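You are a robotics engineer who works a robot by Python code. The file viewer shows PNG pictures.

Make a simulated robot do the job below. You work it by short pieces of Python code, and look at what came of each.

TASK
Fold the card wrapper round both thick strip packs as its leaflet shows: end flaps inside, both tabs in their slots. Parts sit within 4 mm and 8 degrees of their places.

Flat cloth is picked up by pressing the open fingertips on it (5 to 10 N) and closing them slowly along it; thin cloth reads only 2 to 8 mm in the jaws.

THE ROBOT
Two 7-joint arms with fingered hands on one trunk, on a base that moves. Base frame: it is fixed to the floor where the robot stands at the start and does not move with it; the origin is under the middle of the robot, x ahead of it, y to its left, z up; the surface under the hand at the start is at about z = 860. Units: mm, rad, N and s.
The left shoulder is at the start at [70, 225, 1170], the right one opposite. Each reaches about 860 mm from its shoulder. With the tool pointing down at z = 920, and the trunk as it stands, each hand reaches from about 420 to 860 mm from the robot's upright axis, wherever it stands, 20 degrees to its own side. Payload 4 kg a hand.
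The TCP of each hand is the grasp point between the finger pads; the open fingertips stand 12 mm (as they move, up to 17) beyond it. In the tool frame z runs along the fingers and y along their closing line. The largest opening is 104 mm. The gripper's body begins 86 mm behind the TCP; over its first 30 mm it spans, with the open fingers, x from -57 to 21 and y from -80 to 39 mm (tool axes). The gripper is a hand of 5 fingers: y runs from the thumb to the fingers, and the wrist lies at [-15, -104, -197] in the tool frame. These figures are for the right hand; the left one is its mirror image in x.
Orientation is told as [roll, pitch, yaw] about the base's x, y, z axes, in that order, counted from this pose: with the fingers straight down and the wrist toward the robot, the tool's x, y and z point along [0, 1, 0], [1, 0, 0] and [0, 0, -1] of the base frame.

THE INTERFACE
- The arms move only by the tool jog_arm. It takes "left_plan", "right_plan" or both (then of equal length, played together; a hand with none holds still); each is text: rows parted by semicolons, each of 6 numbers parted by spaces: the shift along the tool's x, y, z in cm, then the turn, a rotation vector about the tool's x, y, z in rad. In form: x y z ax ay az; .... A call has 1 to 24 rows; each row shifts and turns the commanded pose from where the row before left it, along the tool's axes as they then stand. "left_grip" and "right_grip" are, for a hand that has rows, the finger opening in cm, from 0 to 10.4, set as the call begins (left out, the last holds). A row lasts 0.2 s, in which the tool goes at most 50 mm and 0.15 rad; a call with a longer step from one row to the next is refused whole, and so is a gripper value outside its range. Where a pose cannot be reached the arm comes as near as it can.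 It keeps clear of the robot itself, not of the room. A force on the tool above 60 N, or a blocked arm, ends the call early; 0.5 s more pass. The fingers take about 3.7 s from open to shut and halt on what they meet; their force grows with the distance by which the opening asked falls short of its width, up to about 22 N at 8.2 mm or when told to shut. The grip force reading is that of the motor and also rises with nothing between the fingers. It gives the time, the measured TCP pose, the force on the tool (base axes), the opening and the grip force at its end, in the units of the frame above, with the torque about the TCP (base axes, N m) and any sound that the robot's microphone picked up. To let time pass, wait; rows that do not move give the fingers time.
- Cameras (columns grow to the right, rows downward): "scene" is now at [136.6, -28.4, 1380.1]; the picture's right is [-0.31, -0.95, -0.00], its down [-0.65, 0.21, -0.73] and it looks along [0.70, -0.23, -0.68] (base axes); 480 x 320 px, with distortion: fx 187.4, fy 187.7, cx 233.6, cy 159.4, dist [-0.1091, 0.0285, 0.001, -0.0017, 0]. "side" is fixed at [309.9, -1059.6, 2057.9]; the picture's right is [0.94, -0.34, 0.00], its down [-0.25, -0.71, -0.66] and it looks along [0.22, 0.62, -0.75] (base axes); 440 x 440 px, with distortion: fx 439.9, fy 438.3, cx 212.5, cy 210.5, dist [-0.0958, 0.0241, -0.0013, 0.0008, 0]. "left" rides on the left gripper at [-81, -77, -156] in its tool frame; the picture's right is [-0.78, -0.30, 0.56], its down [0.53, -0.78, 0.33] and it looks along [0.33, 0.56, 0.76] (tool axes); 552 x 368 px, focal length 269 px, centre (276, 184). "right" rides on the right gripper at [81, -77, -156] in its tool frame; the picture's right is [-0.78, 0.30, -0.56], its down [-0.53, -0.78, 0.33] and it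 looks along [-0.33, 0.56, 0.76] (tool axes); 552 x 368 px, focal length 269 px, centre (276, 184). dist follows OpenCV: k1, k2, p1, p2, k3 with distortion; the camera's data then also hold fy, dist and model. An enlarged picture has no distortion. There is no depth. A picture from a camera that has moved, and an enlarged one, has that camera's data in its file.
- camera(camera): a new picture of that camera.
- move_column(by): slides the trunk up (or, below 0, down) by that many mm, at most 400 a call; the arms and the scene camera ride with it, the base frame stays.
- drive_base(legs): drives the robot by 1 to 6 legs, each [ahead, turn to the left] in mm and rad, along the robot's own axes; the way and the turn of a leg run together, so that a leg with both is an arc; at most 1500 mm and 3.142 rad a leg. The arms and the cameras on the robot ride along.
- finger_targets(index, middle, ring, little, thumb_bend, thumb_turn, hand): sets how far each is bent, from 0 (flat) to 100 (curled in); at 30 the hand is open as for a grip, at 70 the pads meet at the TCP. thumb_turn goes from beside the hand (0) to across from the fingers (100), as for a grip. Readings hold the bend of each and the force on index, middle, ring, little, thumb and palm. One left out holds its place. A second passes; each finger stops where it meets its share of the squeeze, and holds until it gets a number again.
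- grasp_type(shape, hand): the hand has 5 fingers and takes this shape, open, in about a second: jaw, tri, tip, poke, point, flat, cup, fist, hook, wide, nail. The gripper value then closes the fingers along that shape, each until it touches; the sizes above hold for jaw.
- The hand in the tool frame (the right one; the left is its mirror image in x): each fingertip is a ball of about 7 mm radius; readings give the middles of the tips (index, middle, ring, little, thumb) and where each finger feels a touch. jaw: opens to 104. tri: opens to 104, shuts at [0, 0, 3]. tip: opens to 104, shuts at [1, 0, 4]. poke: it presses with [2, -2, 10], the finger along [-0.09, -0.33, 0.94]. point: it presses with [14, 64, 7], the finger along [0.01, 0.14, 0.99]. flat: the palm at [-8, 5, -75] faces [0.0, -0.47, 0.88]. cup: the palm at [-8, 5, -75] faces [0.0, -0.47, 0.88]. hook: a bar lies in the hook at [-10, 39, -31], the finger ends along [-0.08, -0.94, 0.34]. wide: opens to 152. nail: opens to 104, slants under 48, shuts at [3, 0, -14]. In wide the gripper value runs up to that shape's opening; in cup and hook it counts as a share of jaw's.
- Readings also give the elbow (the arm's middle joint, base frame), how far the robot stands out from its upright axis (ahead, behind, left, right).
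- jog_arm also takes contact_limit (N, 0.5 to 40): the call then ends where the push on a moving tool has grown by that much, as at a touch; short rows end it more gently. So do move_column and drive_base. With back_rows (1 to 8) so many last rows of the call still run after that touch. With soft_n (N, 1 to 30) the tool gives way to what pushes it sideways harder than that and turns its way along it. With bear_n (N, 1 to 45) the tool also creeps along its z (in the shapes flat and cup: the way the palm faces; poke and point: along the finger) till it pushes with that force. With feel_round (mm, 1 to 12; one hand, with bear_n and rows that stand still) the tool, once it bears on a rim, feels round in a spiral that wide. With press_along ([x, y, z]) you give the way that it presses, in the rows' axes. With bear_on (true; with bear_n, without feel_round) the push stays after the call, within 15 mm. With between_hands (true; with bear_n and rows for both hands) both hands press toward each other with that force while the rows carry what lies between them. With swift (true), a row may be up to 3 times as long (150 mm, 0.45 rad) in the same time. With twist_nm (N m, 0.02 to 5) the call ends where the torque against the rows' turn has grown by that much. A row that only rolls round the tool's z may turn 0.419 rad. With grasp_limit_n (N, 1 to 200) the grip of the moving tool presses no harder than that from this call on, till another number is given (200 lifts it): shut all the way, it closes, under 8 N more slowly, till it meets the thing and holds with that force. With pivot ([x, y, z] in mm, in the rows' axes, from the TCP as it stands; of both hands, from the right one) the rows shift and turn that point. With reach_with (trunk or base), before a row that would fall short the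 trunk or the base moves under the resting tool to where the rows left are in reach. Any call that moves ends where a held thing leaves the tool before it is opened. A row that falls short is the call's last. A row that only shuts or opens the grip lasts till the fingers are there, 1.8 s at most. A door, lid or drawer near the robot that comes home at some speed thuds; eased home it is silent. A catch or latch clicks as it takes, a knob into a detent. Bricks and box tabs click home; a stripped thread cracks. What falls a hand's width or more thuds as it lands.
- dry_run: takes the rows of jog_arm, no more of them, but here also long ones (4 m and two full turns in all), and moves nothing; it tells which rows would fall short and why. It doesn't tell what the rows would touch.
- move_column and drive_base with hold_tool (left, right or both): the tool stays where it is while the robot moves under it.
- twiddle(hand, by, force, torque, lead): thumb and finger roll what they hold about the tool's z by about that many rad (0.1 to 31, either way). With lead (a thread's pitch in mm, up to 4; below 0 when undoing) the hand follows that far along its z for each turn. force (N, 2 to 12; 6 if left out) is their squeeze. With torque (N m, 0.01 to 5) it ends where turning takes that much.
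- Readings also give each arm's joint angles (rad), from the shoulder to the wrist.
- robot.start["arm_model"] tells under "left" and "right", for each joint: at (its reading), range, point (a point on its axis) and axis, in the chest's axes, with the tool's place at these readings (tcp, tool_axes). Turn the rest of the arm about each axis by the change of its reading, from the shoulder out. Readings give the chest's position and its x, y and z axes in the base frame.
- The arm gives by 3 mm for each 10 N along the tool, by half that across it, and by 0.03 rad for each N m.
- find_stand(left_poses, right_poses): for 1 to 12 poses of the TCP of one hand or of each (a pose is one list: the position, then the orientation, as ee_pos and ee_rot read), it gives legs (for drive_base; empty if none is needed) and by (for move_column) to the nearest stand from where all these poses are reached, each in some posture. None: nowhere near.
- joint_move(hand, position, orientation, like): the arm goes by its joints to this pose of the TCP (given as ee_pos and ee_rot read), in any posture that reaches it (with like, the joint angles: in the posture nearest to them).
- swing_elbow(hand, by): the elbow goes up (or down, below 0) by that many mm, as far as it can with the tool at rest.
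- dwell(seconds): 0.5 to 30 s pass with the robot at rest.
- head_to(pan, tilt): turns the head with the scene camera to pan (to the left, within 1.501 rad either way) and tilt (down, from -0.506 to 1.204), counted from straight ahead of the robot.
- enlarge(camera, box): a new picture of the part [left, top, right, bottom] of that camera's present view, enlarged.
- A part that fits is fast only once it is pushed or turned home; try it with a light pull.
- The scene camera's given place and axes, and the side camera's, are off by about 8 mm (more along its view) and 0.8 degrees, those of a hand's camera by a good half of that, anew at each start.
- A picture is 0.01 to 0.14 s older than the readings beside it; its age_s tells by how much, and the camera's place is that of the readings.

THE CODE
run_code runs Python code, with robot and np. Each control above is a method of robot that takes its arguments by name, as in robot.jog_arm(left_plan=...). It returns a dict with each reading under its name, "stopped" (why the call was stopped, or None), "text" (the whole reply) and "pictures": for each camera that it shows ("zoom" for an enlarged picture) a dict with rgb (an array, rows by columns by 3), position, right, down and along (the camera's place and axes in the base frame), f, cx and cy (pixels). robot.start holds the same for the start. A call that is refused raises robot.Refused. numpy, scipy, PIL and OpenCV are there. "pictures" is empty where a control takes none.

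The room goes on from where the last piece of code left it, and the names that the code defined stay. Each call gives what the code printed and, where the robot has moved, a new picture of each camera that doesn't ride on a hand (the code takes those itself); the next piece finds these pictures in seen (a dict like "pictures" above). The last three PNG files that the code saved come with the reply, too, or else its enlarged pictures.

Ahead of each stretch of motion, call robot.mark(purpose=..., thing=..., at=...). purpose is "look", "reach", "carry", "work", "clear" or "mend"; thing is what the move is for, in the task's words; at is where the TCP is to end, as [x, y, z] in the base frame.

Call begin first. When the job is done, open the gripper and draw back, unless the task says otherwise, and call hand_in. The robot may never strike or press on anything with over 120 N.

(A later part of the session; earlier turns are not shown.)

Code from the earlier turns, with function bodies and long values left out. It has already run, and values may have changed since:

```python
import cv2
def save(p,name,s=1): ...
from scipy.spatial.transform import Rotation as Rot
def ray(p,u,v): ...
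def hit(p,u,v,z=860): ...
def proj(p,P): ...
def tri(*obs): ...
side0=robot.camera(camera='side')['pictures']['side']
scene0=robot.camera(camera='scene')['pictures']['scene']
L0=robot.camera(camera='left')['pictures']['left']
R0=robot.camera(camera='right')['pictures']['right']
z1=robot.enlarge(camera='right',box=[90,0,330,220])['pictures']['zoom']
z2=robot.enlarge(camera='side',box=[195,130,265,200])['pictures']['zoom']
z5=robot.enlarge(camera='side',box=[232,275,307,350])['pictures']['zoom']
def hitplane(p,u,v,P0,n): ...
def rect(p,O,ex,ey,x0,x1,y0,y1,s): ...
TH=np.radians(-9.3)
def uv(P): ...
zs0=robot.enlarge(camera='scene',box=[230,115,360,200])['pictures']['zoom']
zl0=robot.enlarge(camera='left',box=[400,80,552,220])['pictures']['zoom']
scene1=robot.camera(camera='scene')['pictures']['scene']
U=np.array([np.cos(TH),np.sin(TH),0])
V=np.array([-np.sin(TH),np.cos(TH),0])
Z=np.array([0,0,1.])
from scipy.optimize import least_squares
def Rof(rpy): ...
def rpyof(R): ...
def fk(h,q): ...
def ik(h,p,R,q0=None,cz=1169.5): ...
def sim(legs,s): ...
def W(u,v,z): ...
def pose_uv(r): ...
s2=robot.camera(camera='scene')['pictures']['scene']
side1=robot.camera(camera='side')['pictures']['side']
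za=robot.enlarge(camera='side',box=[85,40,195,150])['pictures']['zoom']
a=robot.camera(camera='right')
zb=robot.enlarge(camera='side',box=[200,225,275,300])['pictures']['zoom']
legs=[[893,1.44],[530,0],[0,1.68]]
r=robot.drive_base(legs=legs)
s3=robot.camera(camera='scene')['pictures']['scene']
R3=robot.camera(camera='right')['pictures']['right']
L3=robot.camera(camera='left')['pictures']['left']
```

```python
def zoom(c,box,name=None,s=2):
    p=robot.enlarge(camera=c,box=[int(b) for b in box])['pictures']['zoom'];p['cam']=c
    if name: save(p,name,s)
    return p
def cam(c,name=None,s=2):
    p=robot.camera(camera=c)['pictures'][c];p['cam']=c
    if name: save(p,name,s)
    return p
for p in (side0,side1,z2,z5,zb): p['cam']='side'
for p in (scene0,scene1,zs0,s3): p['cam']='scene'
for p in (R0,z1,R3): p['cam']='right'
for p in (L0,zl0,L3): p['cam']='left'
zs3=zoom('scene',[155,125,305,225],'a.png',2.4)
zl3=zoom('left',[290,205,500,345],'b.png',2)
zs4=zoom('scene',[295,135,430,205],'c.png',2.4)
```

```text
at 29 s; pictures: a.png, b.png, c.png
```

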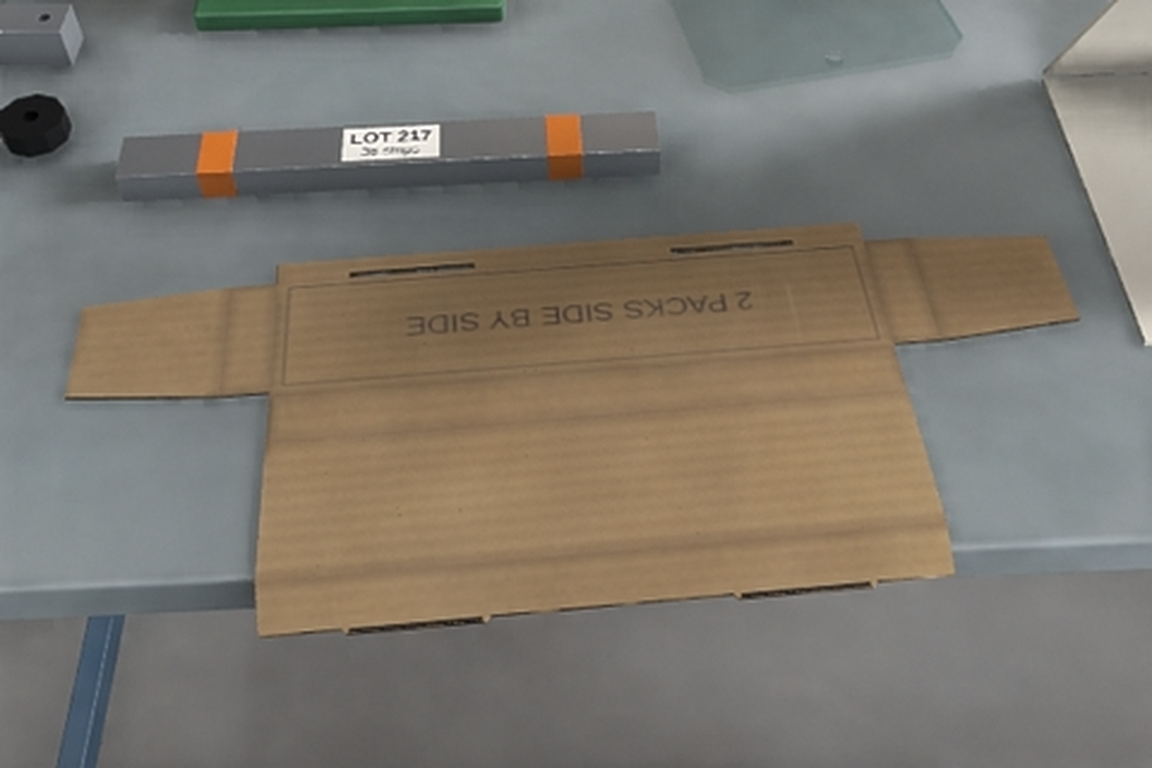

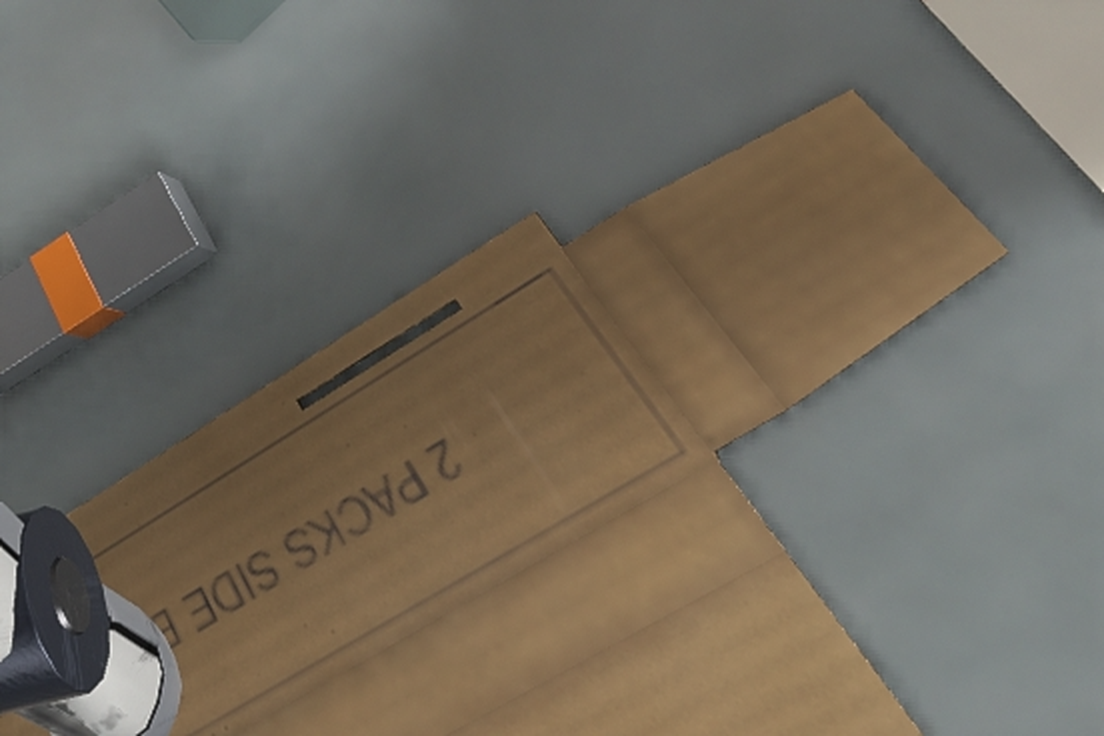

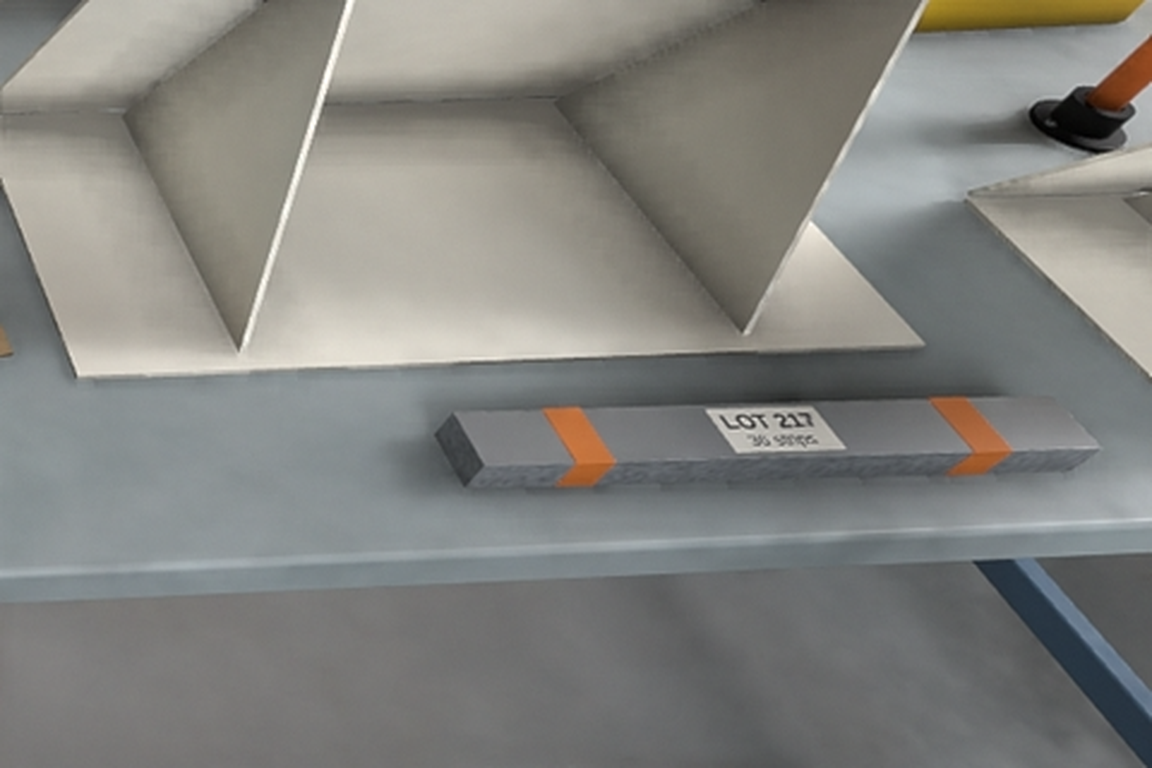

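```python
zr3=zoom('right',[160,140,325,250],'a.png',2)
zc=zoom('side',[180,280,280,380],'b.png',2)
zr4=zoom('right',[0,0,165,110],'c.png',2)
```

```text
at 29 s; pictures: a.png, b.png, c.png
```

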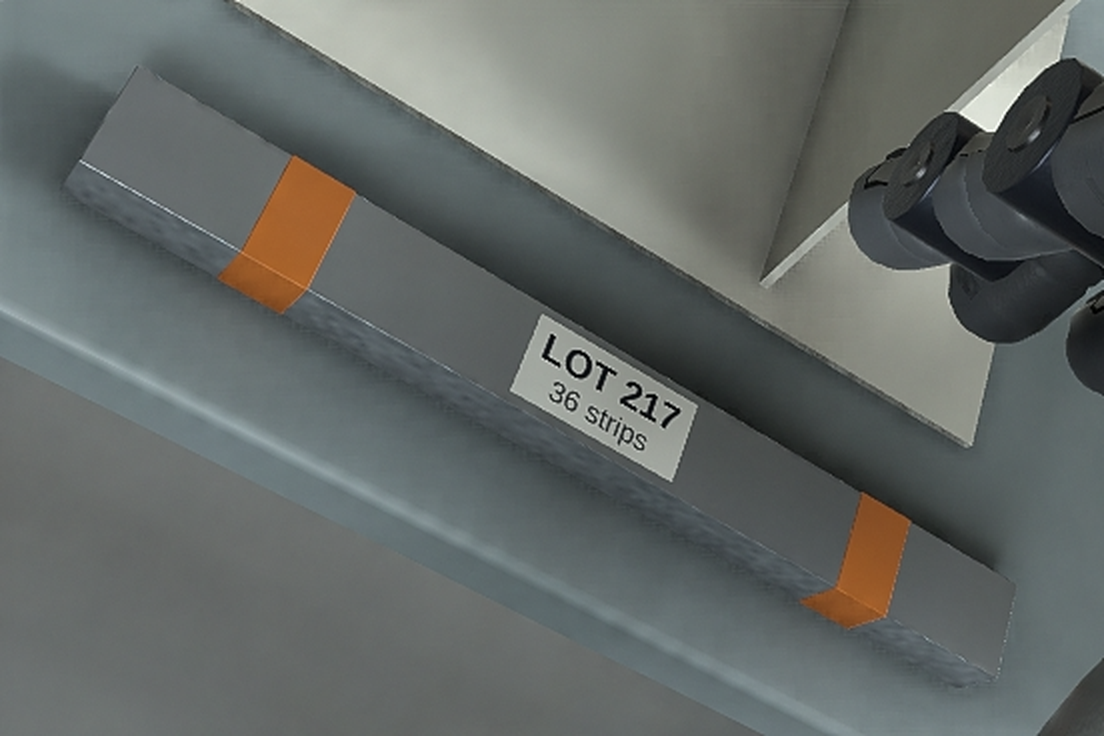

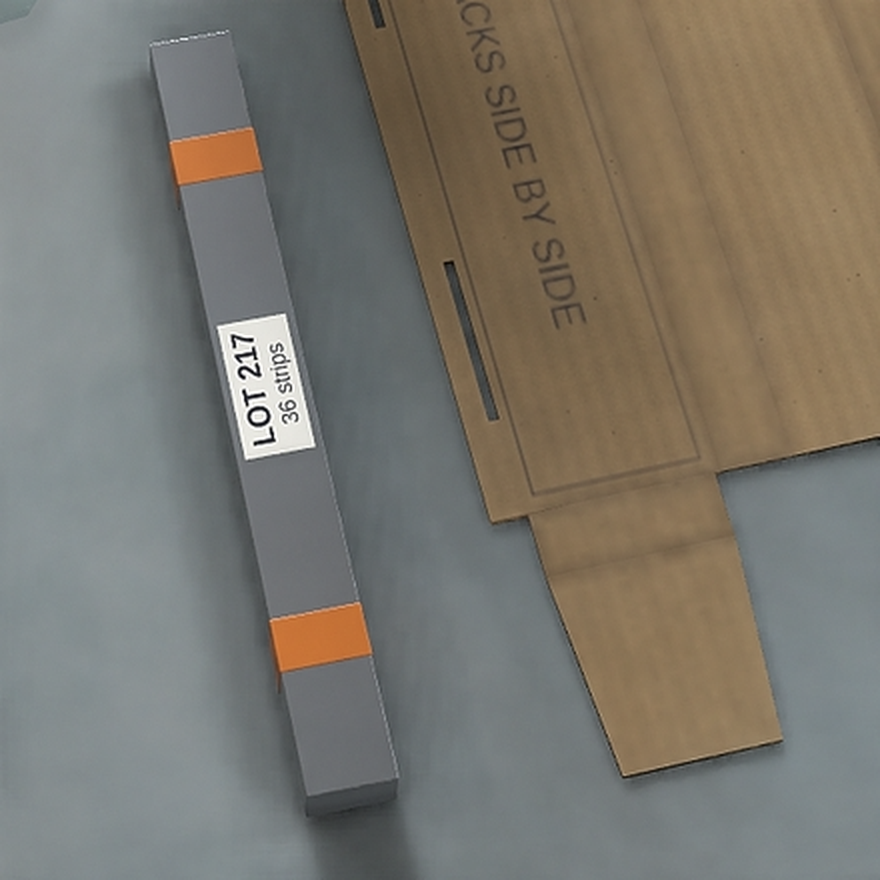

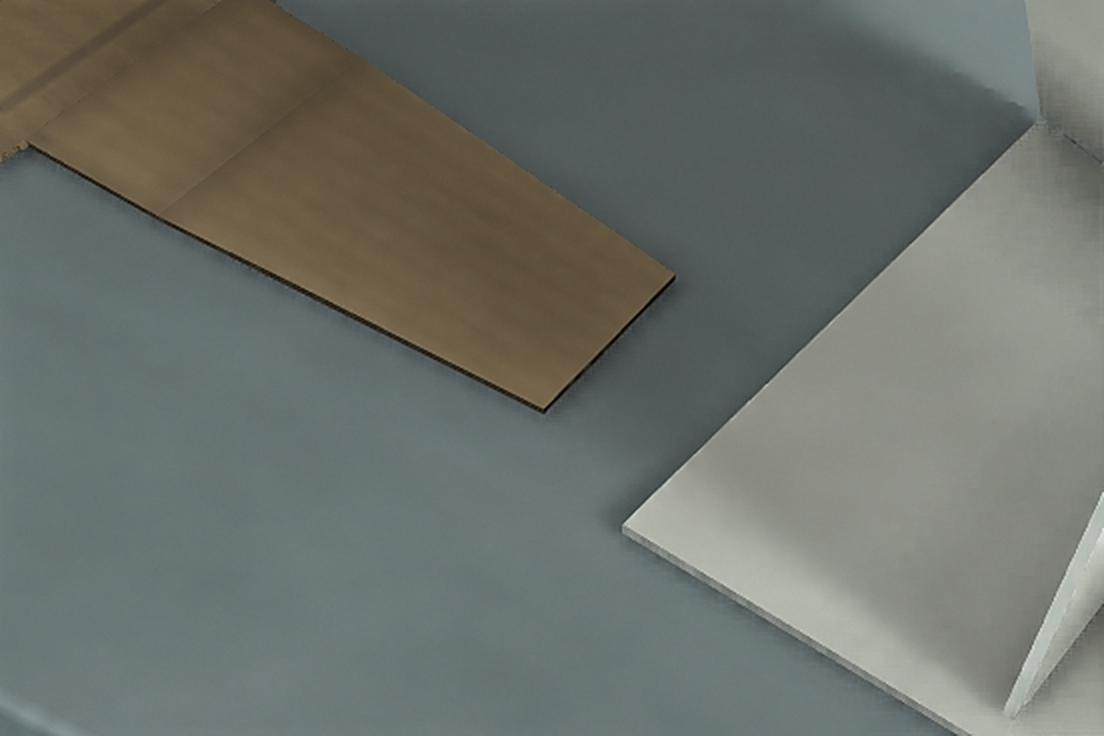

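```python
OBS={}
def ob(p,s,**k):
    for n,(u,v) in k.items(): OBS.setdefault(n,[]).append((p,(u+.5)/s,(v+.5)/s))
ob(z1,2,bnl=(334,247),bnr=(764,608),fl1=(197,92),fl2=(276,55),cl=(552,104),cr=(871,411),il=(432,181),ir=(814,524),fr1=(886,680),o1=(368,243),o2=(437,192),o3=(768,583),o4=(802,522),Alf=(405,449),Aln=(446,414),Alfb=(398,467),aLf=(599,605),aLn=(624,572),aRn=(696,632),aRf=(675,666))
ob(zs0,2.4,bnl=(267,458),bnr=(823,385),fl1=(70,455),fl2=(49,382),cl=(170,216),cr=(636,166),il=(220,352),ir=(744,290),fr1=(965,341),fr2=(906,278),o1=(270,434),o2=(237,355),o3=(797,365),o4=(736,294),Alf=(524,523),Aln=(499,477),Arf=(1093,456),Alfb=(518,548),aLf=(757,489),aLn=(737,451),aRn=(839,440),aRf=(864,477))
ob(zl0,2,bnl=(871,613),fl1=(477,688),fl2=(395,541),cl=(503,106),il=(697,387),o1=(861,553),o2=(732,385),lb1=(291,529))
ob(zb,2,bnl=(155,398),fl1=(147,134),fl2=(323,103),cl=(833,281),il=(424,348),o1=(217,406),o2=(417,369),lb1=(356,25),Aln=(65,686))
ob(z5,2,bnr=(52,753),cr=(798,577),ir=(354,688),o3=(111,717),o4=(331,668))
ob(zc,2,fr1=(623,776),fr2=(782,740),Alf=(150,45),Aln=(229,32),Arf=(306,796),Arn=(398,777),aLf=(217,326),aLn=(286,314),aRn=(315,447),aRf=(246,460))
ob(zs3,2.4,bnl=(860,223),bnr=(277,265),fl1=(1046,235),fl2=(1080,318),cl=(954,574),cr=(258,636),il=(895,344),ir=(269,393),fr1=(82,306),fr2=(65,398),o1=(852,246),o2=(880,338),o3=(290,287),o4=(283,384),lb1=(1145,342),Alf=(654,112),Aln=(660,148),Arf=(122,137),Arn=(116,176),aLf=(439,124),aLn=(440,157),aRn=(341,161),aRf=(343,128))
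ob(zl3,2,bnl=(536,212),fl1=(852,89),fl2=(1007,251),il=(717,451),o1=(551,269),o2=(684,452),Alf=(160,171),Aln=(198,244))
ob(zr4,2,fl1=(675,275),fl2=(544,408),il=(27,143),lb1=(622,526))
ob(L3,2,lb1=(1024,505))
ob(z2,2,Brf=(470,764),Brn=(568,755),Blf=(308,158),Bln=(398,150),bRf=(409,498),bRn=(486,490),bLf=(381,387),bLn=(456,381),Brnb=(566,796))
ob(zr3,2,Brf=(138,66),Brn=(80,160),Blf=(1016,585),Bln=(997,679),bRf=(542,315),bRn=(510,390),bLf=(697,405),bLn=(673,482),Brnb=(63,187),lb2=(971,443))
ob(zs4,2.4,Brf=(454,412),Brn=(485,466),Blf=(1053,396),Bln=(1100,448),bRf=(705,409),bRn=(737,453),bLf=(812,406),bLn=(847,449),Brnb=(467,488),lb2=(924,344),lb1=(77,376))
CAMS=['scene','side','left','right']
def app(p,d):
    M=np.c_[p['right'],p['down'],p['along']];q=dict(p)
    q['position']=np.array(p['position'])+M@d[:3];M=M@Rot.from_rotvec(d[3:6]).as_matrix()
    q['right'],q['down'],q['along']=M.T;return q
def gkey(p): return (p['cam'],)+tuple(np.round(p['position']/3))
def bundle(verbose=True):
    global CAL,GD,PT
    names=[n for n in OBS if len(OBS[n])>1];G=sorted({gkey(o[0]) for n in names for o in OBS[n] if o[0]['cam']!='side'})
    X0=np.array([tri(*OBS[n])[0] for n in names])
    rows=[]
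    for i,n in enumerate(names):
        for p,u,v in OBS[n]:
            M=np.c_[p['right'],p['down'],p['along']];o,d=ray(p,u,v);dc=np.linalg.solve(M,d)
            rows.append((i,CAMS.index(p['cam']),G.index(gkey(p)) if p['cam']!='side' else len(G),o,M,dc))
    I=np.array([a[0] for a in rows]);Ci=np.array([a[1] for a in rows]);Gi=np.array([a[2] for a in rows]);O=np.array([a[3] for a in rows]);M=np.array([a[4] for a in rows]);D=np.array([a[5] for a in rows])
    sc=np.array([[5,5,8,.009,.009,.009]]*2+[[3,3,4,.005,.005,.005]]*2);sg=np.array([.7,.7,.7,.0015,.0015,.0015])
    def un(x): return x[:24].reshape(4,6)*sc,x[24:24+6*len(G)].reshape(-1,6)*sg,X0+x[24+6*len(G):].reshape(-1,3)
    def res(x):
        c,g,X=un(x);d=c[Ci]+np.r_[g,np.zeros((1,6))][Gi]
        Pc=np.einsum('nji,nj->ni',M,X[I]-O)-d[:,:3];Pc=Rot.from_rotvec(-d[:,3:]).apply(Pc)
        return np.cross(Pc,D)
    f=lambda x:np.r_[res(x).ravel()/0.5,x[:24+6*len(G)]]
    s=least_squares(f,np.zeros(24+6*len(G)+X0.size),loss='soft_l1',f_scale=2)
    c,g,X=un(s.x);CAL=dict(zip(CAMS,c));GD=dict(zip(G,g));PT=dict(zip(names,X));e=np.linalg.norm(res(s.x),axis=1)
    print('rms',np.sqrt((e**2).mean()))
    for k in CAL: print(k,CAL[k][:3],np.degrees(CAL[k][3:]))
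    if verbose:
        for k in GD: print(k[0],GD[k][:3],np.degrees(GD[k][3:]))
        for i,n in enumerate(names): print(n,uv(X[i]),e[I==i].round(1))
def C_(p): return app(p,CAL[p['cam']]+GD.get(gkey(p),0))
bundle()
```

```text
rms 0.46808881048981854
scene [ -2.47  -1.98 -12.15] [ 0.29 -0.4  -0.53]
side [ 7.17  0.38 -5.45] [-0.17  0.58  0.06]
left [-1.23 -3.35  2.71] [ 0.45 -0.06 -0.22]
right [-2.23 -3.74  3.64] [-0.02 -0.39  0.06]
left [-0.07 -0.53 -0.08] [ 0.05 -0.   -0.06]
left [0.01 0.34 0.16] [-0.02 -0.01  0.04]
right [-0.18 -0.01  0.5 ] [-0.05 -0.02  0.01]
right [ 0.07 -0.17 -0.38] [ 0.05 -0.01 -0.01]
scene [-0.28  0.15 -0.62] [ 0.   -0.03 -0.02]
scene [ 0.23 -0.19  0.53] [0.01 0.02 0.01]
bnl [ 647.35 -189.92  862.94] [0.2 0.6 0.3 0.1 1.  0.2]
bnr [ 659.82 -481.78  863.16] [0.7 0.3 0.7 0.8]
fl1 [662.16 -96.99 863.1 ] [0.3 0.2 0.2 0.4 0.5 0.3 0.3]
fl2 [715.74 -94.91 862.89] [0.1 0.1 0.2 0.5 0.1 0.3 0.3]
cl [ 847.73 -185.05  862.63] [0.5 0.1 0.1 0.1 0.7]
cr [ 859.28 -470.57  863.02] [0.1 0.5 0.5 0.4]
il [ 726.36 -186.43  862.86] [0.7 0.5 0.4 0.3 0.1 0.2 0.2]
ir [ 738.42 -478.95  862.9 ] [0.8 0.3 0.5 0.4]
fr1 [ 682.22 -573.54  863.36] [0.7 0.9 0.3 0.4]
o1 [ 663.7  -196.12  862.97] [0.5 0.4 0.2 0.4 0.3 0.2]
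o2 [ 722.69 -193.61  863.34] [0.3 0.4 0.2 0.3 0.6 0.3]
o3 [ 675.6  -475.1   863.91] [0.4 0.8 0.3 0.5]
o4 [ 734.   -472.39  863.05] [1.1 0.8 0.2 0.2]
Alf [ 575.43 -288.12  878.63] [0.4 0.2 0.  0.7 0.3]
Aln [ 604.51 -287.85  879.12] [0.4 0.6 0.5 0.3 0.4 0.1]
Alfb [ 574.9  -288.67  862.65] [0.2 0.2]
aLf [ 579.96 -402.62  879.24] [1.  1.9 0.  0.4]
aLn [ 604.29 -402.54  879.47] [0.5 0.8 0.2 0.8]
aRn [ 604.82 -452.59  880.  ] [0.6 1.  0.3 0.5]
aRf [ 580.74 -452.94  879.86] [0.2 0.1 0.3 0.2]
fr2 [ 735.88 -571.58  862.64] [0.1 0.1 0.1]
Arf [ 579.79 -567.39  878.85] [0.4 0.4 0.6]
lb1 [732.21 -68.18 863.46] [0.5 0.2 0.4 0.3 1.1 0.5]
Arn [ 609.16 -566.32  878.98] [0.3 0.3]
Brf [773.52  88.31 878.25] [0.4 0.4 0.1]
Brn [802.93  87.48 877.89] [0.1 0.1 0.1]
Blf [780.11 367.32 878.46] [0.2 0.5 0.5]
Bln [809.79 366.1  878.58] [0.2 0.4 0.4]
bRf [779.01 202.96 878.74] [0.  0.3 0.3]
bRn [803.17 201.96 879.06] [0.1 0.2 0.1]
bLf [780.5  252.09 879.87] [0.5 0.3 0.3]
bLn [804.37 251.83 879.58] [0.2 0.3 0.2]
Brnb [803.01  87.5  860.87] [0.7 0.5 0.6]
lb2 [736.31 350.17 864.46] [0.2 0.2]
at 29 s; pictures: none, as the robot has not moved
```

```python
WO=(PT['o1']+PT['o2']+PT['o3']+PT['o4'])/4;WO[2]=0
ey_=(PT['o3']+PT['o4']+PT['fr1']+PT['fr2']-PT['o1']-PT['o2']-PT['fl1']-PT['fl2']);ey_[2]=0;ey_/=np.linalg.norm(ey_)
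ex_=np.cross(ey_,Z);WR=np.c_[ex_,ey_,Z];WY=np.arctan2(ex_[1],ex_[0]);print(WO,WY)
def w2b(p): return WO+np.array(p,float)@WR.T
def b2w(p): return (np.array(p,float)-WO)@WR
for n in PT: print(n,b2w(PT[n]))
print('robot',b2w([1182,-554,0]))
def top(p,z,x0,x1,y0,y1,s,grid=10,cal=True):
    # picture up = +X, picture left = +Y
    im=rect(C_(p) if cal else p,w2b([x1,y1,z]),-ey_,-ex_,0,y1-y0,0,x1-x0,s).copy()
    if grid:
        for x in range(int(np.ceil(x0/grid))*grid,int(x1)+1,grid):
            r_=int(round((x1-x)*s));cv2.line(im,(0,r_),(12,r_),(255,255,0),1);cv2.line(im,(im.shape[1]-12,r_),(im.shape[1],r_),(255,255,0),1);cv2.putText(im,str(x),(14,r_+4),0,0.38,(255,255,0),1)
        for y in range(int(np.ceil(y0/grid))*grid,int(y1)+1,grid):
            c_=int(round((y1-y)*s));cv2.line(im,(c_,0),(c_,12),(255,255,0),1)
            if y%(2*grid)==0 or s*grid>40: cv2.putText(im,str(y),(c_-12,24),0,0.38,(255,255,0),1)
    return im
def rect(p,O,ex,ey,x0,x1,y0,y1,s):
    xs=np.arange(x0,x1,1/s);ys=np.arange(y0,y1,1/s)
    X,Y=np.meshgrid(xs,ys);P=O+X.reshape(-1,1)*ex+Y.reshape(-1,1)*ey
    q=(proj(p,P)-0.5).astype(np.float32).reshape(len(ys),len(xs),2)
    return cv2.remap(p['rgb'],q[...,0],q[...,1],cv2.INTER_CUBIC)
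save(top(z5,863,-170,60,20,180,5),'a.png')
save(top(zl3,863,-80,60,-250,-40,6),'b.png')
zt=zoom('scene',[185,195,225,215],'c.png',2)
```

```text
[ 635.78 -442.87    0.  ] 3.0212223127010516
bnl [  45.55 -146.42  862.94]
bnr [ 45.33 145.7  863.16]
fl1 [  26.86 -238.65  863.1 ]
fl2 [ -26.77 -238.48  862.89]
cl [-154.86 -142.89  862.63]
cr [-154.43  142.87  863.02]
il [ -33.54 -146.6   862.86]
ir [-33.32 146.16 862.9 ]
fr1 [ 26.8  238.32 863.36]
o1 [  29.47 -139.54  862.97]
o2 [ -29.57 -139.58  863.34]
o3 [ 29.28 139.69 863.91]
o4 [-29.18 139.43 863.05]
Alf [121.53 -51.33 878.63]
Aln [ 92.46 -50.38 879.12]
Alfb [122.08 -50.8  862.65]
aLf [121.8   63.26 879.24]
aLn [ 97.48  64.2  879.47]
aRn [ 99.05 114.23 880.  ]
aRf [123.13 113.57 879.86]
fr2 [-26.9  238.61 862.64]
Arf [128.87 227.88 878.85]
lb1 [ -44.34 -264.5   863.46]
Arn [ 99.49 228.04 878.98]
Brf [ -92.17 -419.12  878.25]
Brn [-121.52 -417.06  877.89]
Blf [-110.46 -697.6   878.46]
Bln [-140.06 -695.15  878.58]
bRf [-102.47 -533.44  878.74]
bRn [-126.57 -531.43  879.06]
bLf [-106.02 -582.47  879.87]
bLn [-129.86 -581.21  879.58]
Brnb [-121.61 -417.08  860.87]
lb2 [ -65.98 -682.31  864.46]
robot [-555.61   44.73    0.  ]
at 29 s; pictures: a.png, b.png, c.png
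```

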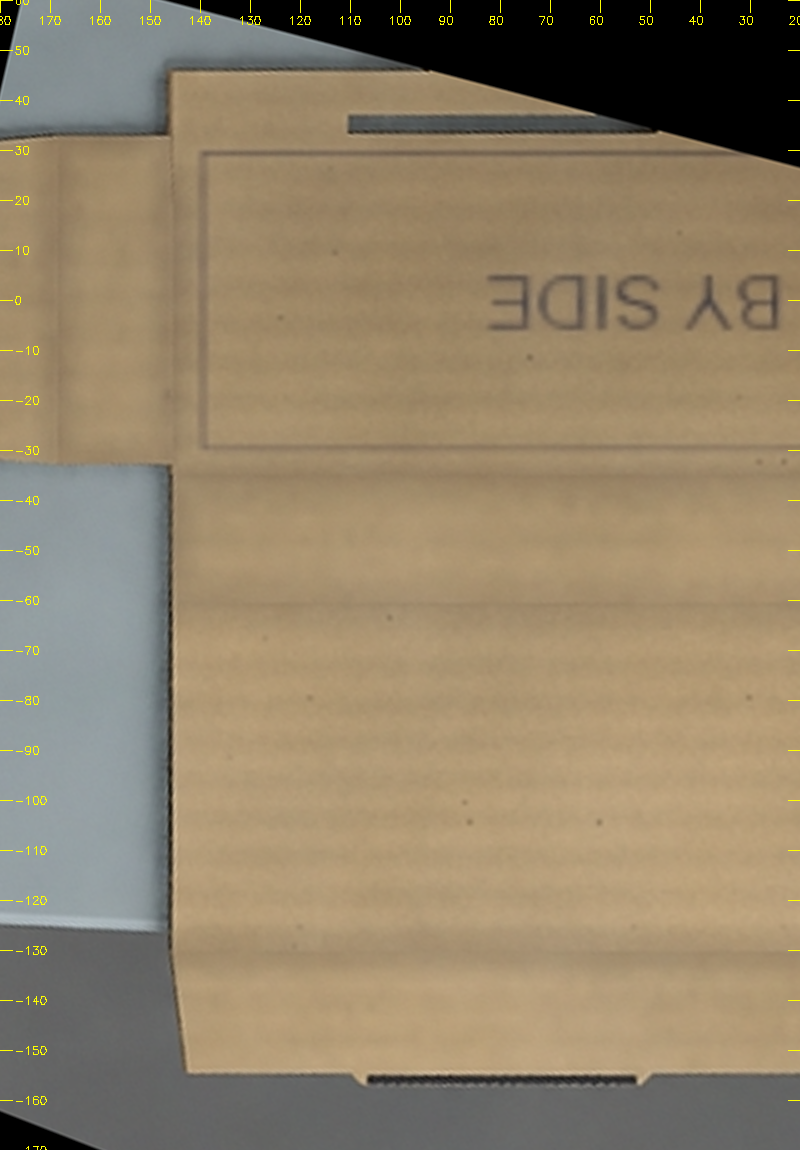

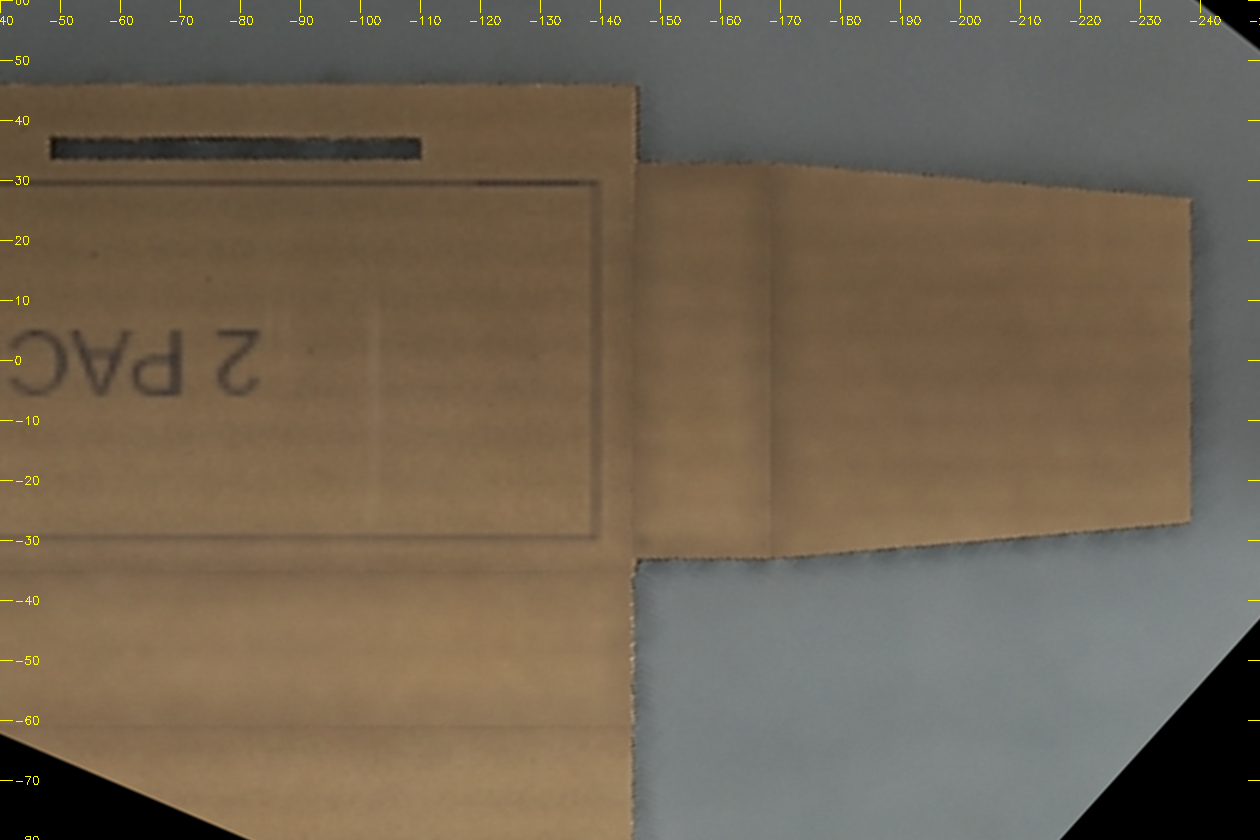

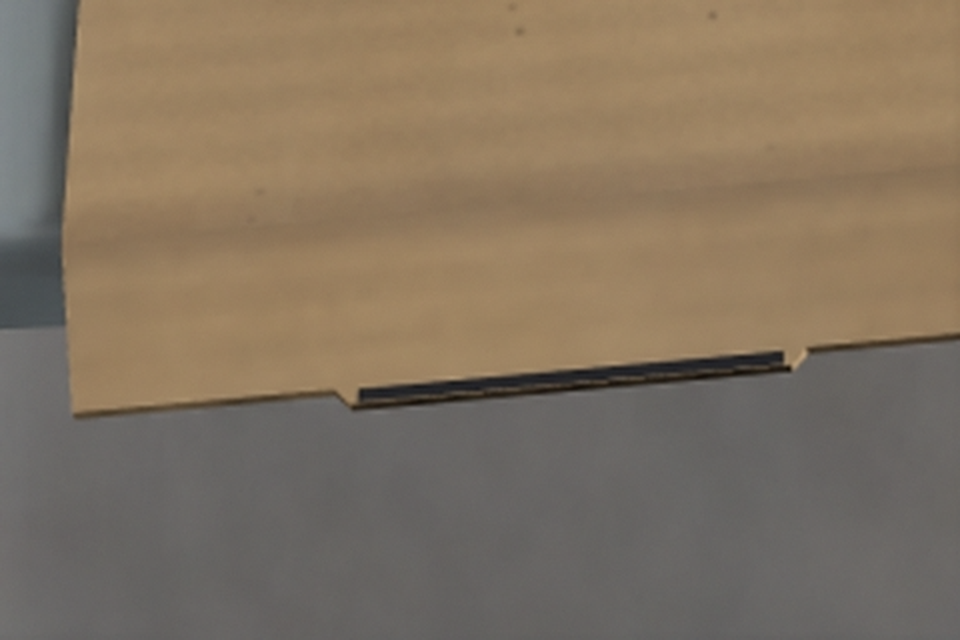

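```python
from scipy.interpolate import PchipInterpolator
print('strut',b2w(tri((C_(R3),550/2,361/2),(C_(s3),928/2.4,388/2.4))[0]),b2w(tri((C_(R3),712/2,212/2),(C_(s3),983/2.4,270/2.4))[0]),'top',b2w(tri((C_(R3),860/2,262/2),(C_(s3),1092/2.4,238/2.4))[0]),b2w(tri((C_(L3),1003/2,283/2),(C_(s3),785/2.4,234/2.4))[0]))
ST=dict(r)
def upd(r):
    ST.update({k:v for k,v in r.items() if k!='pictures'});return r
def TR(roll=0,pitch=0,yaw=0): return Rof([roll,pitch,yaw])   # tool axes in the wrapper frame
def cur(h): return b2w(ST[h+'_ee_pos']),WR.T@Rof(ST[h+'_ee_rot'])
def tips(h):
    p,R=cur(h);return p+np.array(ST[h+'_fingertips'])@R.T
def show(r=None,hs=('left','right'),f=False):
    if r is not None:
        print('t',r.get('t'),'stopped',r['stopped'],{k:v for k,v in r.items() if k not in robot.start})
    for h in hs:
        p,R=cur(h);print(h,'p',p.round(1),'rpy',np.array2string(rpyof(R),precision=3),'F',np.array(ST[h+'_wrist_force'])@WR,'T',np.array(ST[h+'_ft_torque'])@WR,'w',ST[h+'_grip_width'],'gf',ST[h+'_grasp_force'],ST[h+'_finger forces'],'q',ST[h+'_joint angles'])
        if f: print('  tips tool',ST[h+'_fingertips'],'bend',ST[h+'_bend'],'\n  tips w',tips(h).round(1).tolist(),'elbow',b2w(ST[h+'_elbow']))
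def sample(start,wps,n,ease=True):
    P=[start]+list(wps);R0_=start[1]
    Y=np.array([np.r_[p,Rot.from_matrix(R@R0_.T).as_rotvec()*300] for p,R in P])
    s=np.r_[0,np.cumsum(np.linalg.norm(np.diff(Y,axis=0),axis=1)+1e-3)];s/=s[-1]
    t=np.arange(1,n+1)/n
    if ease: t=0.45*t+0.55*(3*t**2-2*t**3)
    y=PchipInterpolator(s,Y)(t)
    return [(a[:3],Rot.from_rotvec(a[3:]/300).as_matrix()@R0_) for a in y]
def torows(start,poses):
    p,R=start;out=[]
    for q,S in poses:
        out.append(np.r_[R.T@(np.array(q)-p)/10,Rot.from_matrix(R.T@S).as_rotvec()]);p,R=np.array(q,float),S
    return np.array(out)
def txt(rows): return '; '.join(' '.join('%.4f'%x for x in a) for a in rows)
def plan(left=None,right=None,v=45,w=0.14,n=None,ease=True):
    H={h:x for h,x in (('left',left),('right',right)) if x}
    for k in range(n or 1,200):
        rows={h:torows(cur(h),sample(cur(h),x,k,ease)) for h,x in H.items()}
        if all(np.linalg.norm(a[:,:3],axis=1).max()<=v/10 and np.linalg.norm(a[:,3:],axis=1).max()<=w for a in rows.values()): return rows
def run(rows,lg=None,rg=None,hold=0,dry=False,**kw):
    a={h+'_plan':txt(np.r_[x,np.zeros((hold,6))]) for h,x in rows.items()}
    if dry: print(robot.dry_run(**a)['text']);return
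    if lg is not None:a['left_grip']=lg/10
    if rg is not None:a['right_grip']=rg/10
    return upd(robot.jog_arm(**a,**kw))
def go(left=None,right=None,v=45,w=0.14,n=None,ease=True,**kw): return run(plan(left,right,v,w,n,ease),**kw)
def mark(purpose,thing,p): robot.mark(purpose=purpose,thing=thing,at=w2b(p).round(1).tolist())
cA=np.array([110.6,88.5]);yA=-0.0258;cB=np.array([-116.0,-557.2]);yB=-0.066
Lw=[([cA[0],cA[1]-2,1040],TR(yaw=yA))];Rw=[([cB[0]-3,cB[1]+2,950],TR(yaw=yB))]
go(Lw,Rw,dry=True)
mark('reach','both thick strip packs',Rw[0][0])
r=go(Lw,Rw,lg=54,rg=54);show(r,f=True)
R4=cam('right','a.png');L4=cam('left','b.png')
```

```text
strut [ -52.78 -594.53  877.48] [   6.83 -601.72 1063.15] top [ -19.88 -689.88 1123.12] [  -2.48 -266.88 1126.61]
every row is in reach
left fingertips at the last pose, as now bent (base frame): [[459.0, -502.0, 1037.0], [456.0, -518.0, 1036.0], [452.0, -535.0, 1040.0], [453.0, -550.0, 1059.0], [574.0, -525.0, 1038.0]]
right fingertips at the last pose, as now bent (base frame): [[763.0, 99.0, 947.0], [765.0, 116.0, 946.0], [768.0, 133.0, 950.0], [773.0, 147.0, 969.0], [879.0, 83.0, 948.0]]
t 31.9 stopped None {"left joints allow a turn about the tool's z of": [0.698, -1.745], "right joints allow a turn about the tool's z of": [3.491, -1.571]}
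left p [ 112.5   87.1 1039. ] rpy [-0.002  0.004 -0.022] F [-0.54  1.14  0.1 ] T [-0.02  0.01  0.  ] w 53.7 gf 0.2 [0.0, 0.0, 0.0, 0.1, 0.1, 0.0] q [1.728, 0.51, -1.599, 1.485, -2.009, 1.326, -2.019]
  tips tool [[-5.7, 34.0, 4.0], [10.2, 34.5, 4.0], [26.8, 33.5, 0.0], [43.5, 37.2, -11.5], [0.4, -33.6, 2.6]] bend [49.0, 49.0, 49.0, 49.0, 50.0, 100.0] 
  tips w [[146.4, 80.6, 1034.9], [147.2, 96.5, 1034.8], [146.6, 113.1, 1038.8], [150.7, 129.8, 1050.3], [79.0, 88.2, 1036.5]] elbow [-153.04  368.21 1217.4 ]
right p [-118.9 -555.5  951.1] rpy [ 0.002 -0.002 -0.068] F [-0.57  0.54 -0.1 ] T [-0.02 -0.01  0.03] w 53.2 gf 0.0 [0.1, 0.0, 0.0, 0.0, 0.0, 0.1] q [0.079, 1.239, 0.206, 1.611, 1.285, -1.213, -0.073]
  tips tool [[6.7, 34.2, 3.9], [-11.5, 34.2, 3.0], [-27.4, 35.0, -0.3], [-42.3, 36.8, -12.5], [0.2, -34.5, 3.0]] bend [49.0, 49.0, 49.0, 49.0, 50.0, 100.0] 
  tips w [[-84.3, -551.1, 947.3], [-85.5, -569.3, 948.1], [-85.8, -585.2, 951.4], [-85.1, -600.2, 963.6], [-153.3, -552.9, 948.0]] elbow [-518.04 -499.9  1068.1 ]
at 32 s; pictures: scene, side, a.png, b.png
```

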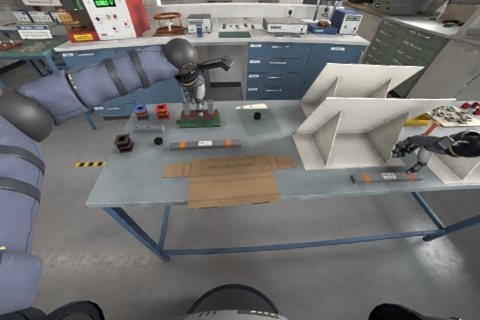

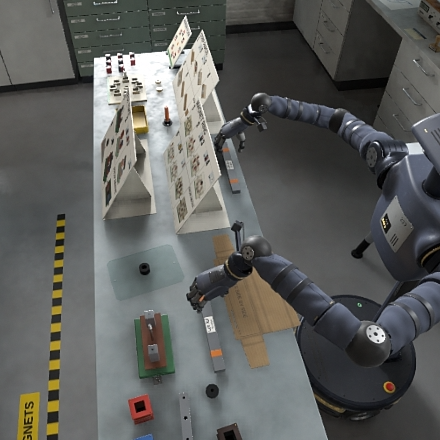

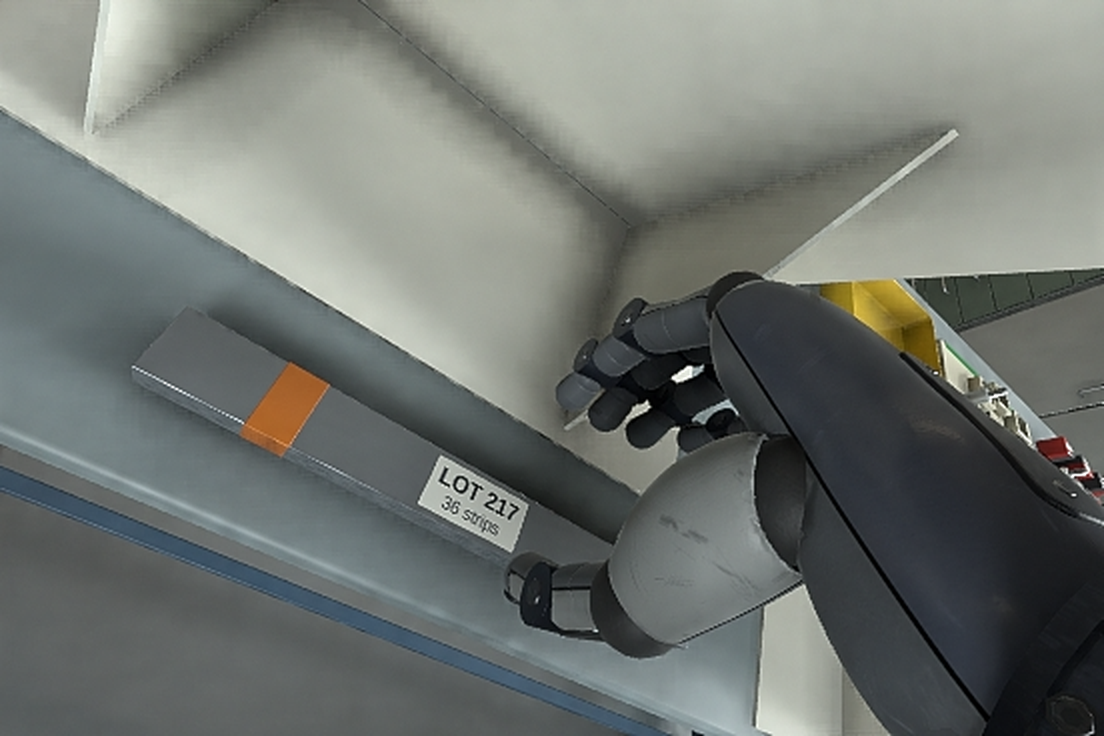

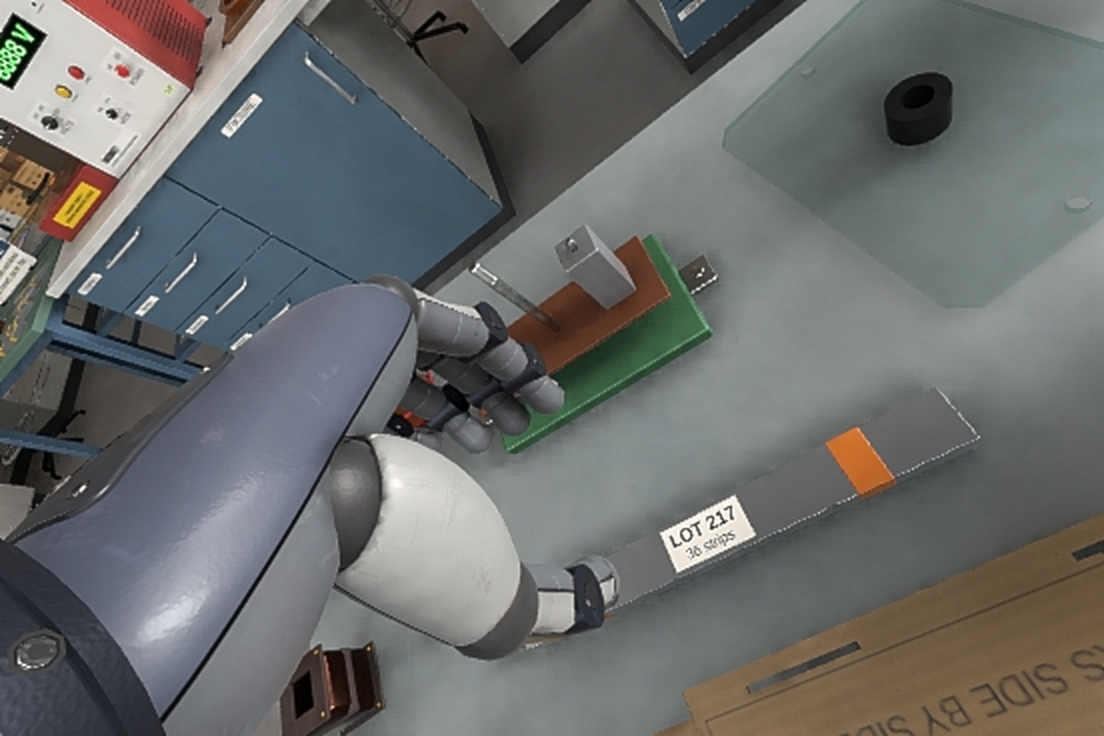

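```python
ob(R4,2,Brf=(188,306),Brn=(132,366),bRf=(441,455),bRn=(417,502),bLf=(528,504),bLn=(511,552))
ob(L4,2,Alf=(935,388),Aln=(980,436),aLf=(734,494),aLn=(755,536),aRn=(677,573),aRf=(661,533),bnr=(683,691),o3=(703,720))
ob(R4,2,st0=(566,428),st1=(955,131));ob(R3,2,st0=(550,361),st1=(712,212));ob(zs4,2.4,st0=(746,333))
bundle(False)
def packpose(k):
    c=[b2w(PT[k+n]) for n in ('rf','rn','lf','ln')];d=(c[0]+c[1]-c[2]-c[3])/2
    return np.mean(c,0),-np.arctan2(d[0],d[1]),np.linalg.norm(d)
print(packpose('A'),packpose('B'));print([(n,b2w(PT[n])) for n in ('o1','o2','o3','o4','st0','st1','lb2')])
print(b2w(np.mean([PT[n] for n in ('bRf','bRn','bLf','bLn')],0)),b2w(np.mean([PT[n] for n in ('aRf','aRn','aLf','aLn')],0)))
zoom('right',[240,130,390,330],'a.png')
```

```text
rms 0.5265462213378158
scene [ -3.67  -2.06 -12.73] [ 0.29 -0.32 -0.45]
side [ 6.16  0.35 -7.23] [-0.17  0.62  0.17]
left [-0.52 -1.88  1.76] [ 0.59 -0.16 -0.22]
right [-2.11 -3.64  2.78] [-0.1  -0.39  0.14]
(array([111.37,  88.81, 878.9 ]), np.float64(-0.02777061038877601), np.float64(279.24269345124884)) (array([-116.79, -557.26,  878.3 ]), np.float64(-0.06785122830134381), np.float64(279.3060458220027))
[('o1', array([  29.75, -139.4 ,  862.95])), ('o2', array([ -29.37, -139.34,  863.3 ])), ('o3', array([ 30.26, 140.32, 864.01])), ('o4', array([-28.44, 140.02, 862.98])), ('st0', array([ -51.01, -601.1 ,  864.59])), ('st1', array([  -0.68, -598.17, 1069.26])), ('lb2', array([ -67.08, -682.35,  864.63]))]
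[-116.87 -557.29  879.23] [111.15  89.09 879.64]
at 32 s; pictures: a.png
```

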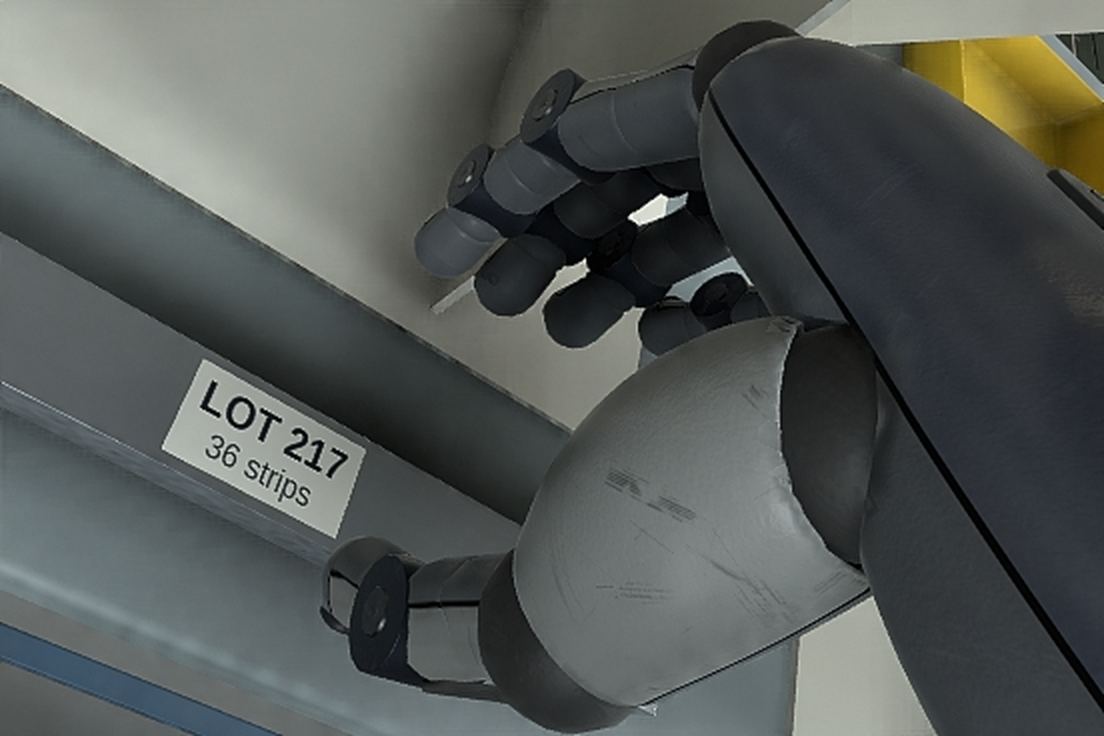

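```python
pB=[-116.7,-555.3,873.5]
mark('reach','thick strip pack behind the leaflet',pB)
r=go(right=[(pB,TR(yaw=-0.068))],v=22);show(r,['right'])
def grip(h,w,n=1,**kw): return run({h:np.zeros((n,6))},**{h[0]+'g':w},**kw)
if not r['stopped']:
    r=grip('right',0);show(r,['right'],f=True);print(r['text'])
R5=cam('right','a.png')
```

```text
t 33.9 stopped None {'right_touch': [None, None, None, None, [0.2, -28.1, 3.0]], "right joints allow a turn about the tool's z of": [1.745, -1.745]}
right p [-117.6 -557.2  872.5] rpy [ 0.002 -0.002 -0.07 ] F [ 0.54  0.57 -0.7 ] T [0.01 0.   0.01] w 53.8 gf 0.1 [0.0, 0.1, 0.1, 0.0, 0.3, 0.0] q [0.028, 1.131, 0.147, 1.55, 1.206, -1.082, -0.138]
t 37.0 stopped None {'left_mean force': [-0.12, 0.0, -0.02], 'right_mean force': [0.05, -0.02, 0.43], 'right_touch': [[7.8, 2.0, 3.8], [-10.7, 1.7, 5.1], [-27.4, 1.7, 1.0], None, [-0.1, -27.5, 3.2]], "right joints allow a turn about the tool's z of": [1.745, -1.745]}
right p [-115.9 -555.9  874. ] rpy [-0.002  0.002 -0.063] F [ 1.38 -1.44  0.7 ] T [-0.    0.04  0.11] w 8.7 gf 22.3 [11.9, 9.1, 3.9, 0.0, 24.2, 0.1] q [0.03, 1.133, 0.145, 1.55, 1.21, -1.084, -0.145]
  tips tool [[8.7, 4.9, 4.0], [-11.5, 7.2, 5.1], [-27.9, 6.4, 0.7], [-42.0, 0.6, -12.6], [0.0, -32.1, 3.0]] bend [70.0, 69.0, 70.0, 72.0, 55.0, 100.0] 
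  tips w [[-110.5, -547.5, 870.0], [-109.5, -567.9, 868.9], [-111.3, -584.2, 873.3], [-117.9, -597.8, 886.7], [-147.9, -553.9, 871.1]] elbow [-520.29 -489.59 1032.7 ]
t: 37.0
left_ee_pos: [513.5, -515.9, 1038.9]
left_ee_rot: [-0.002, 0.004, 2.999]
left_wrist_force: [0.2, 0.2, -0.4]
left_mean force: [-0.12, 0.0, -0.02]
left_ft_torque: [-0.01, 0.01, -0.02]
left_grip_width: 53.7
left_grasp_force: 0.1
left_shape: jaw
left_bend: [49.0, 49.0, 49.0, 49.0, 50.0, 100.0]
left_finger forces: [0.0, 0.1, 0.1, 0.0, 0.0, 0.0]
left_fingertips: [[-5.7, 34.0, 4.0], [10.2, 34.5, 4.0], [26.8, 33.5, 0.0], [43.5, 37.2, -11.5], [0.4, -33.6, 2.6]]
left_joint angles: [1.728, 0.51, -1.599, 1.485, -2.009, 1.326, -2.019]
left_elbow: [743.3, -829.0, 1214.4]
right_ee_pos: [817.6, 95.1, 874.0]
right_ee_rot: [-0.002, 0.002, 2.958]
right_wrist_force: [-1.2, 1.6, 0.7]
right_mean force: [0.05, -0.02, 0.43]
right_ft_torque: [0.0, -0.04, 0.11]
right_grip_width: 8.7
right_grasp_force: 22.3
right_shape: jaw
right_bend: [70.0, 69.0, 70.0, 72.0, 55.0, 100.0]
right_finger forces: [11.9, 9.1, 3.9, 0.0, 24.2, 0.1]
right_fingertips: [[8.7, 4.9, 4.0], [-11.5, 7.2, 5.1], [-27.9, 6.4, 0.7], [-42.0, 0.6, -12.6], [0.0, -32.1, 3.0]]
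right_touch: [[7.8, 2.0, 3.8], [-10.7, 1.7, 5.1], [-27.4, 1.7, 1.0], -, [-0.1, -27.5, 3.2]]
right_joint angles: [0.03, 1.133, 0.145, 1.55, 1.21, -1.084, -0.145]
right_elbow: [1211.1, -19.3, 1032.7]
right joints allow a turn about the tool's z of: [1.745, -1.745]
trunk travel left (down, up): [-665.0, 275.0]
robot x, y, heading: [1181.1, -555.1, 2.909]
stands out: [725.0, 270.0, 436.0, 613.0]
chest position: [1182.3, -554.1, 1170.6]
chest axes: [[-0.9735, 0.2288, -0.0002], [-0.2288, -0.9735, -0.0001], [-0.0002, 0.0, 1.0]]
head pan, tilt: [0.0, 0.85]
at 37 s; pictures: scene, side, a.png
```

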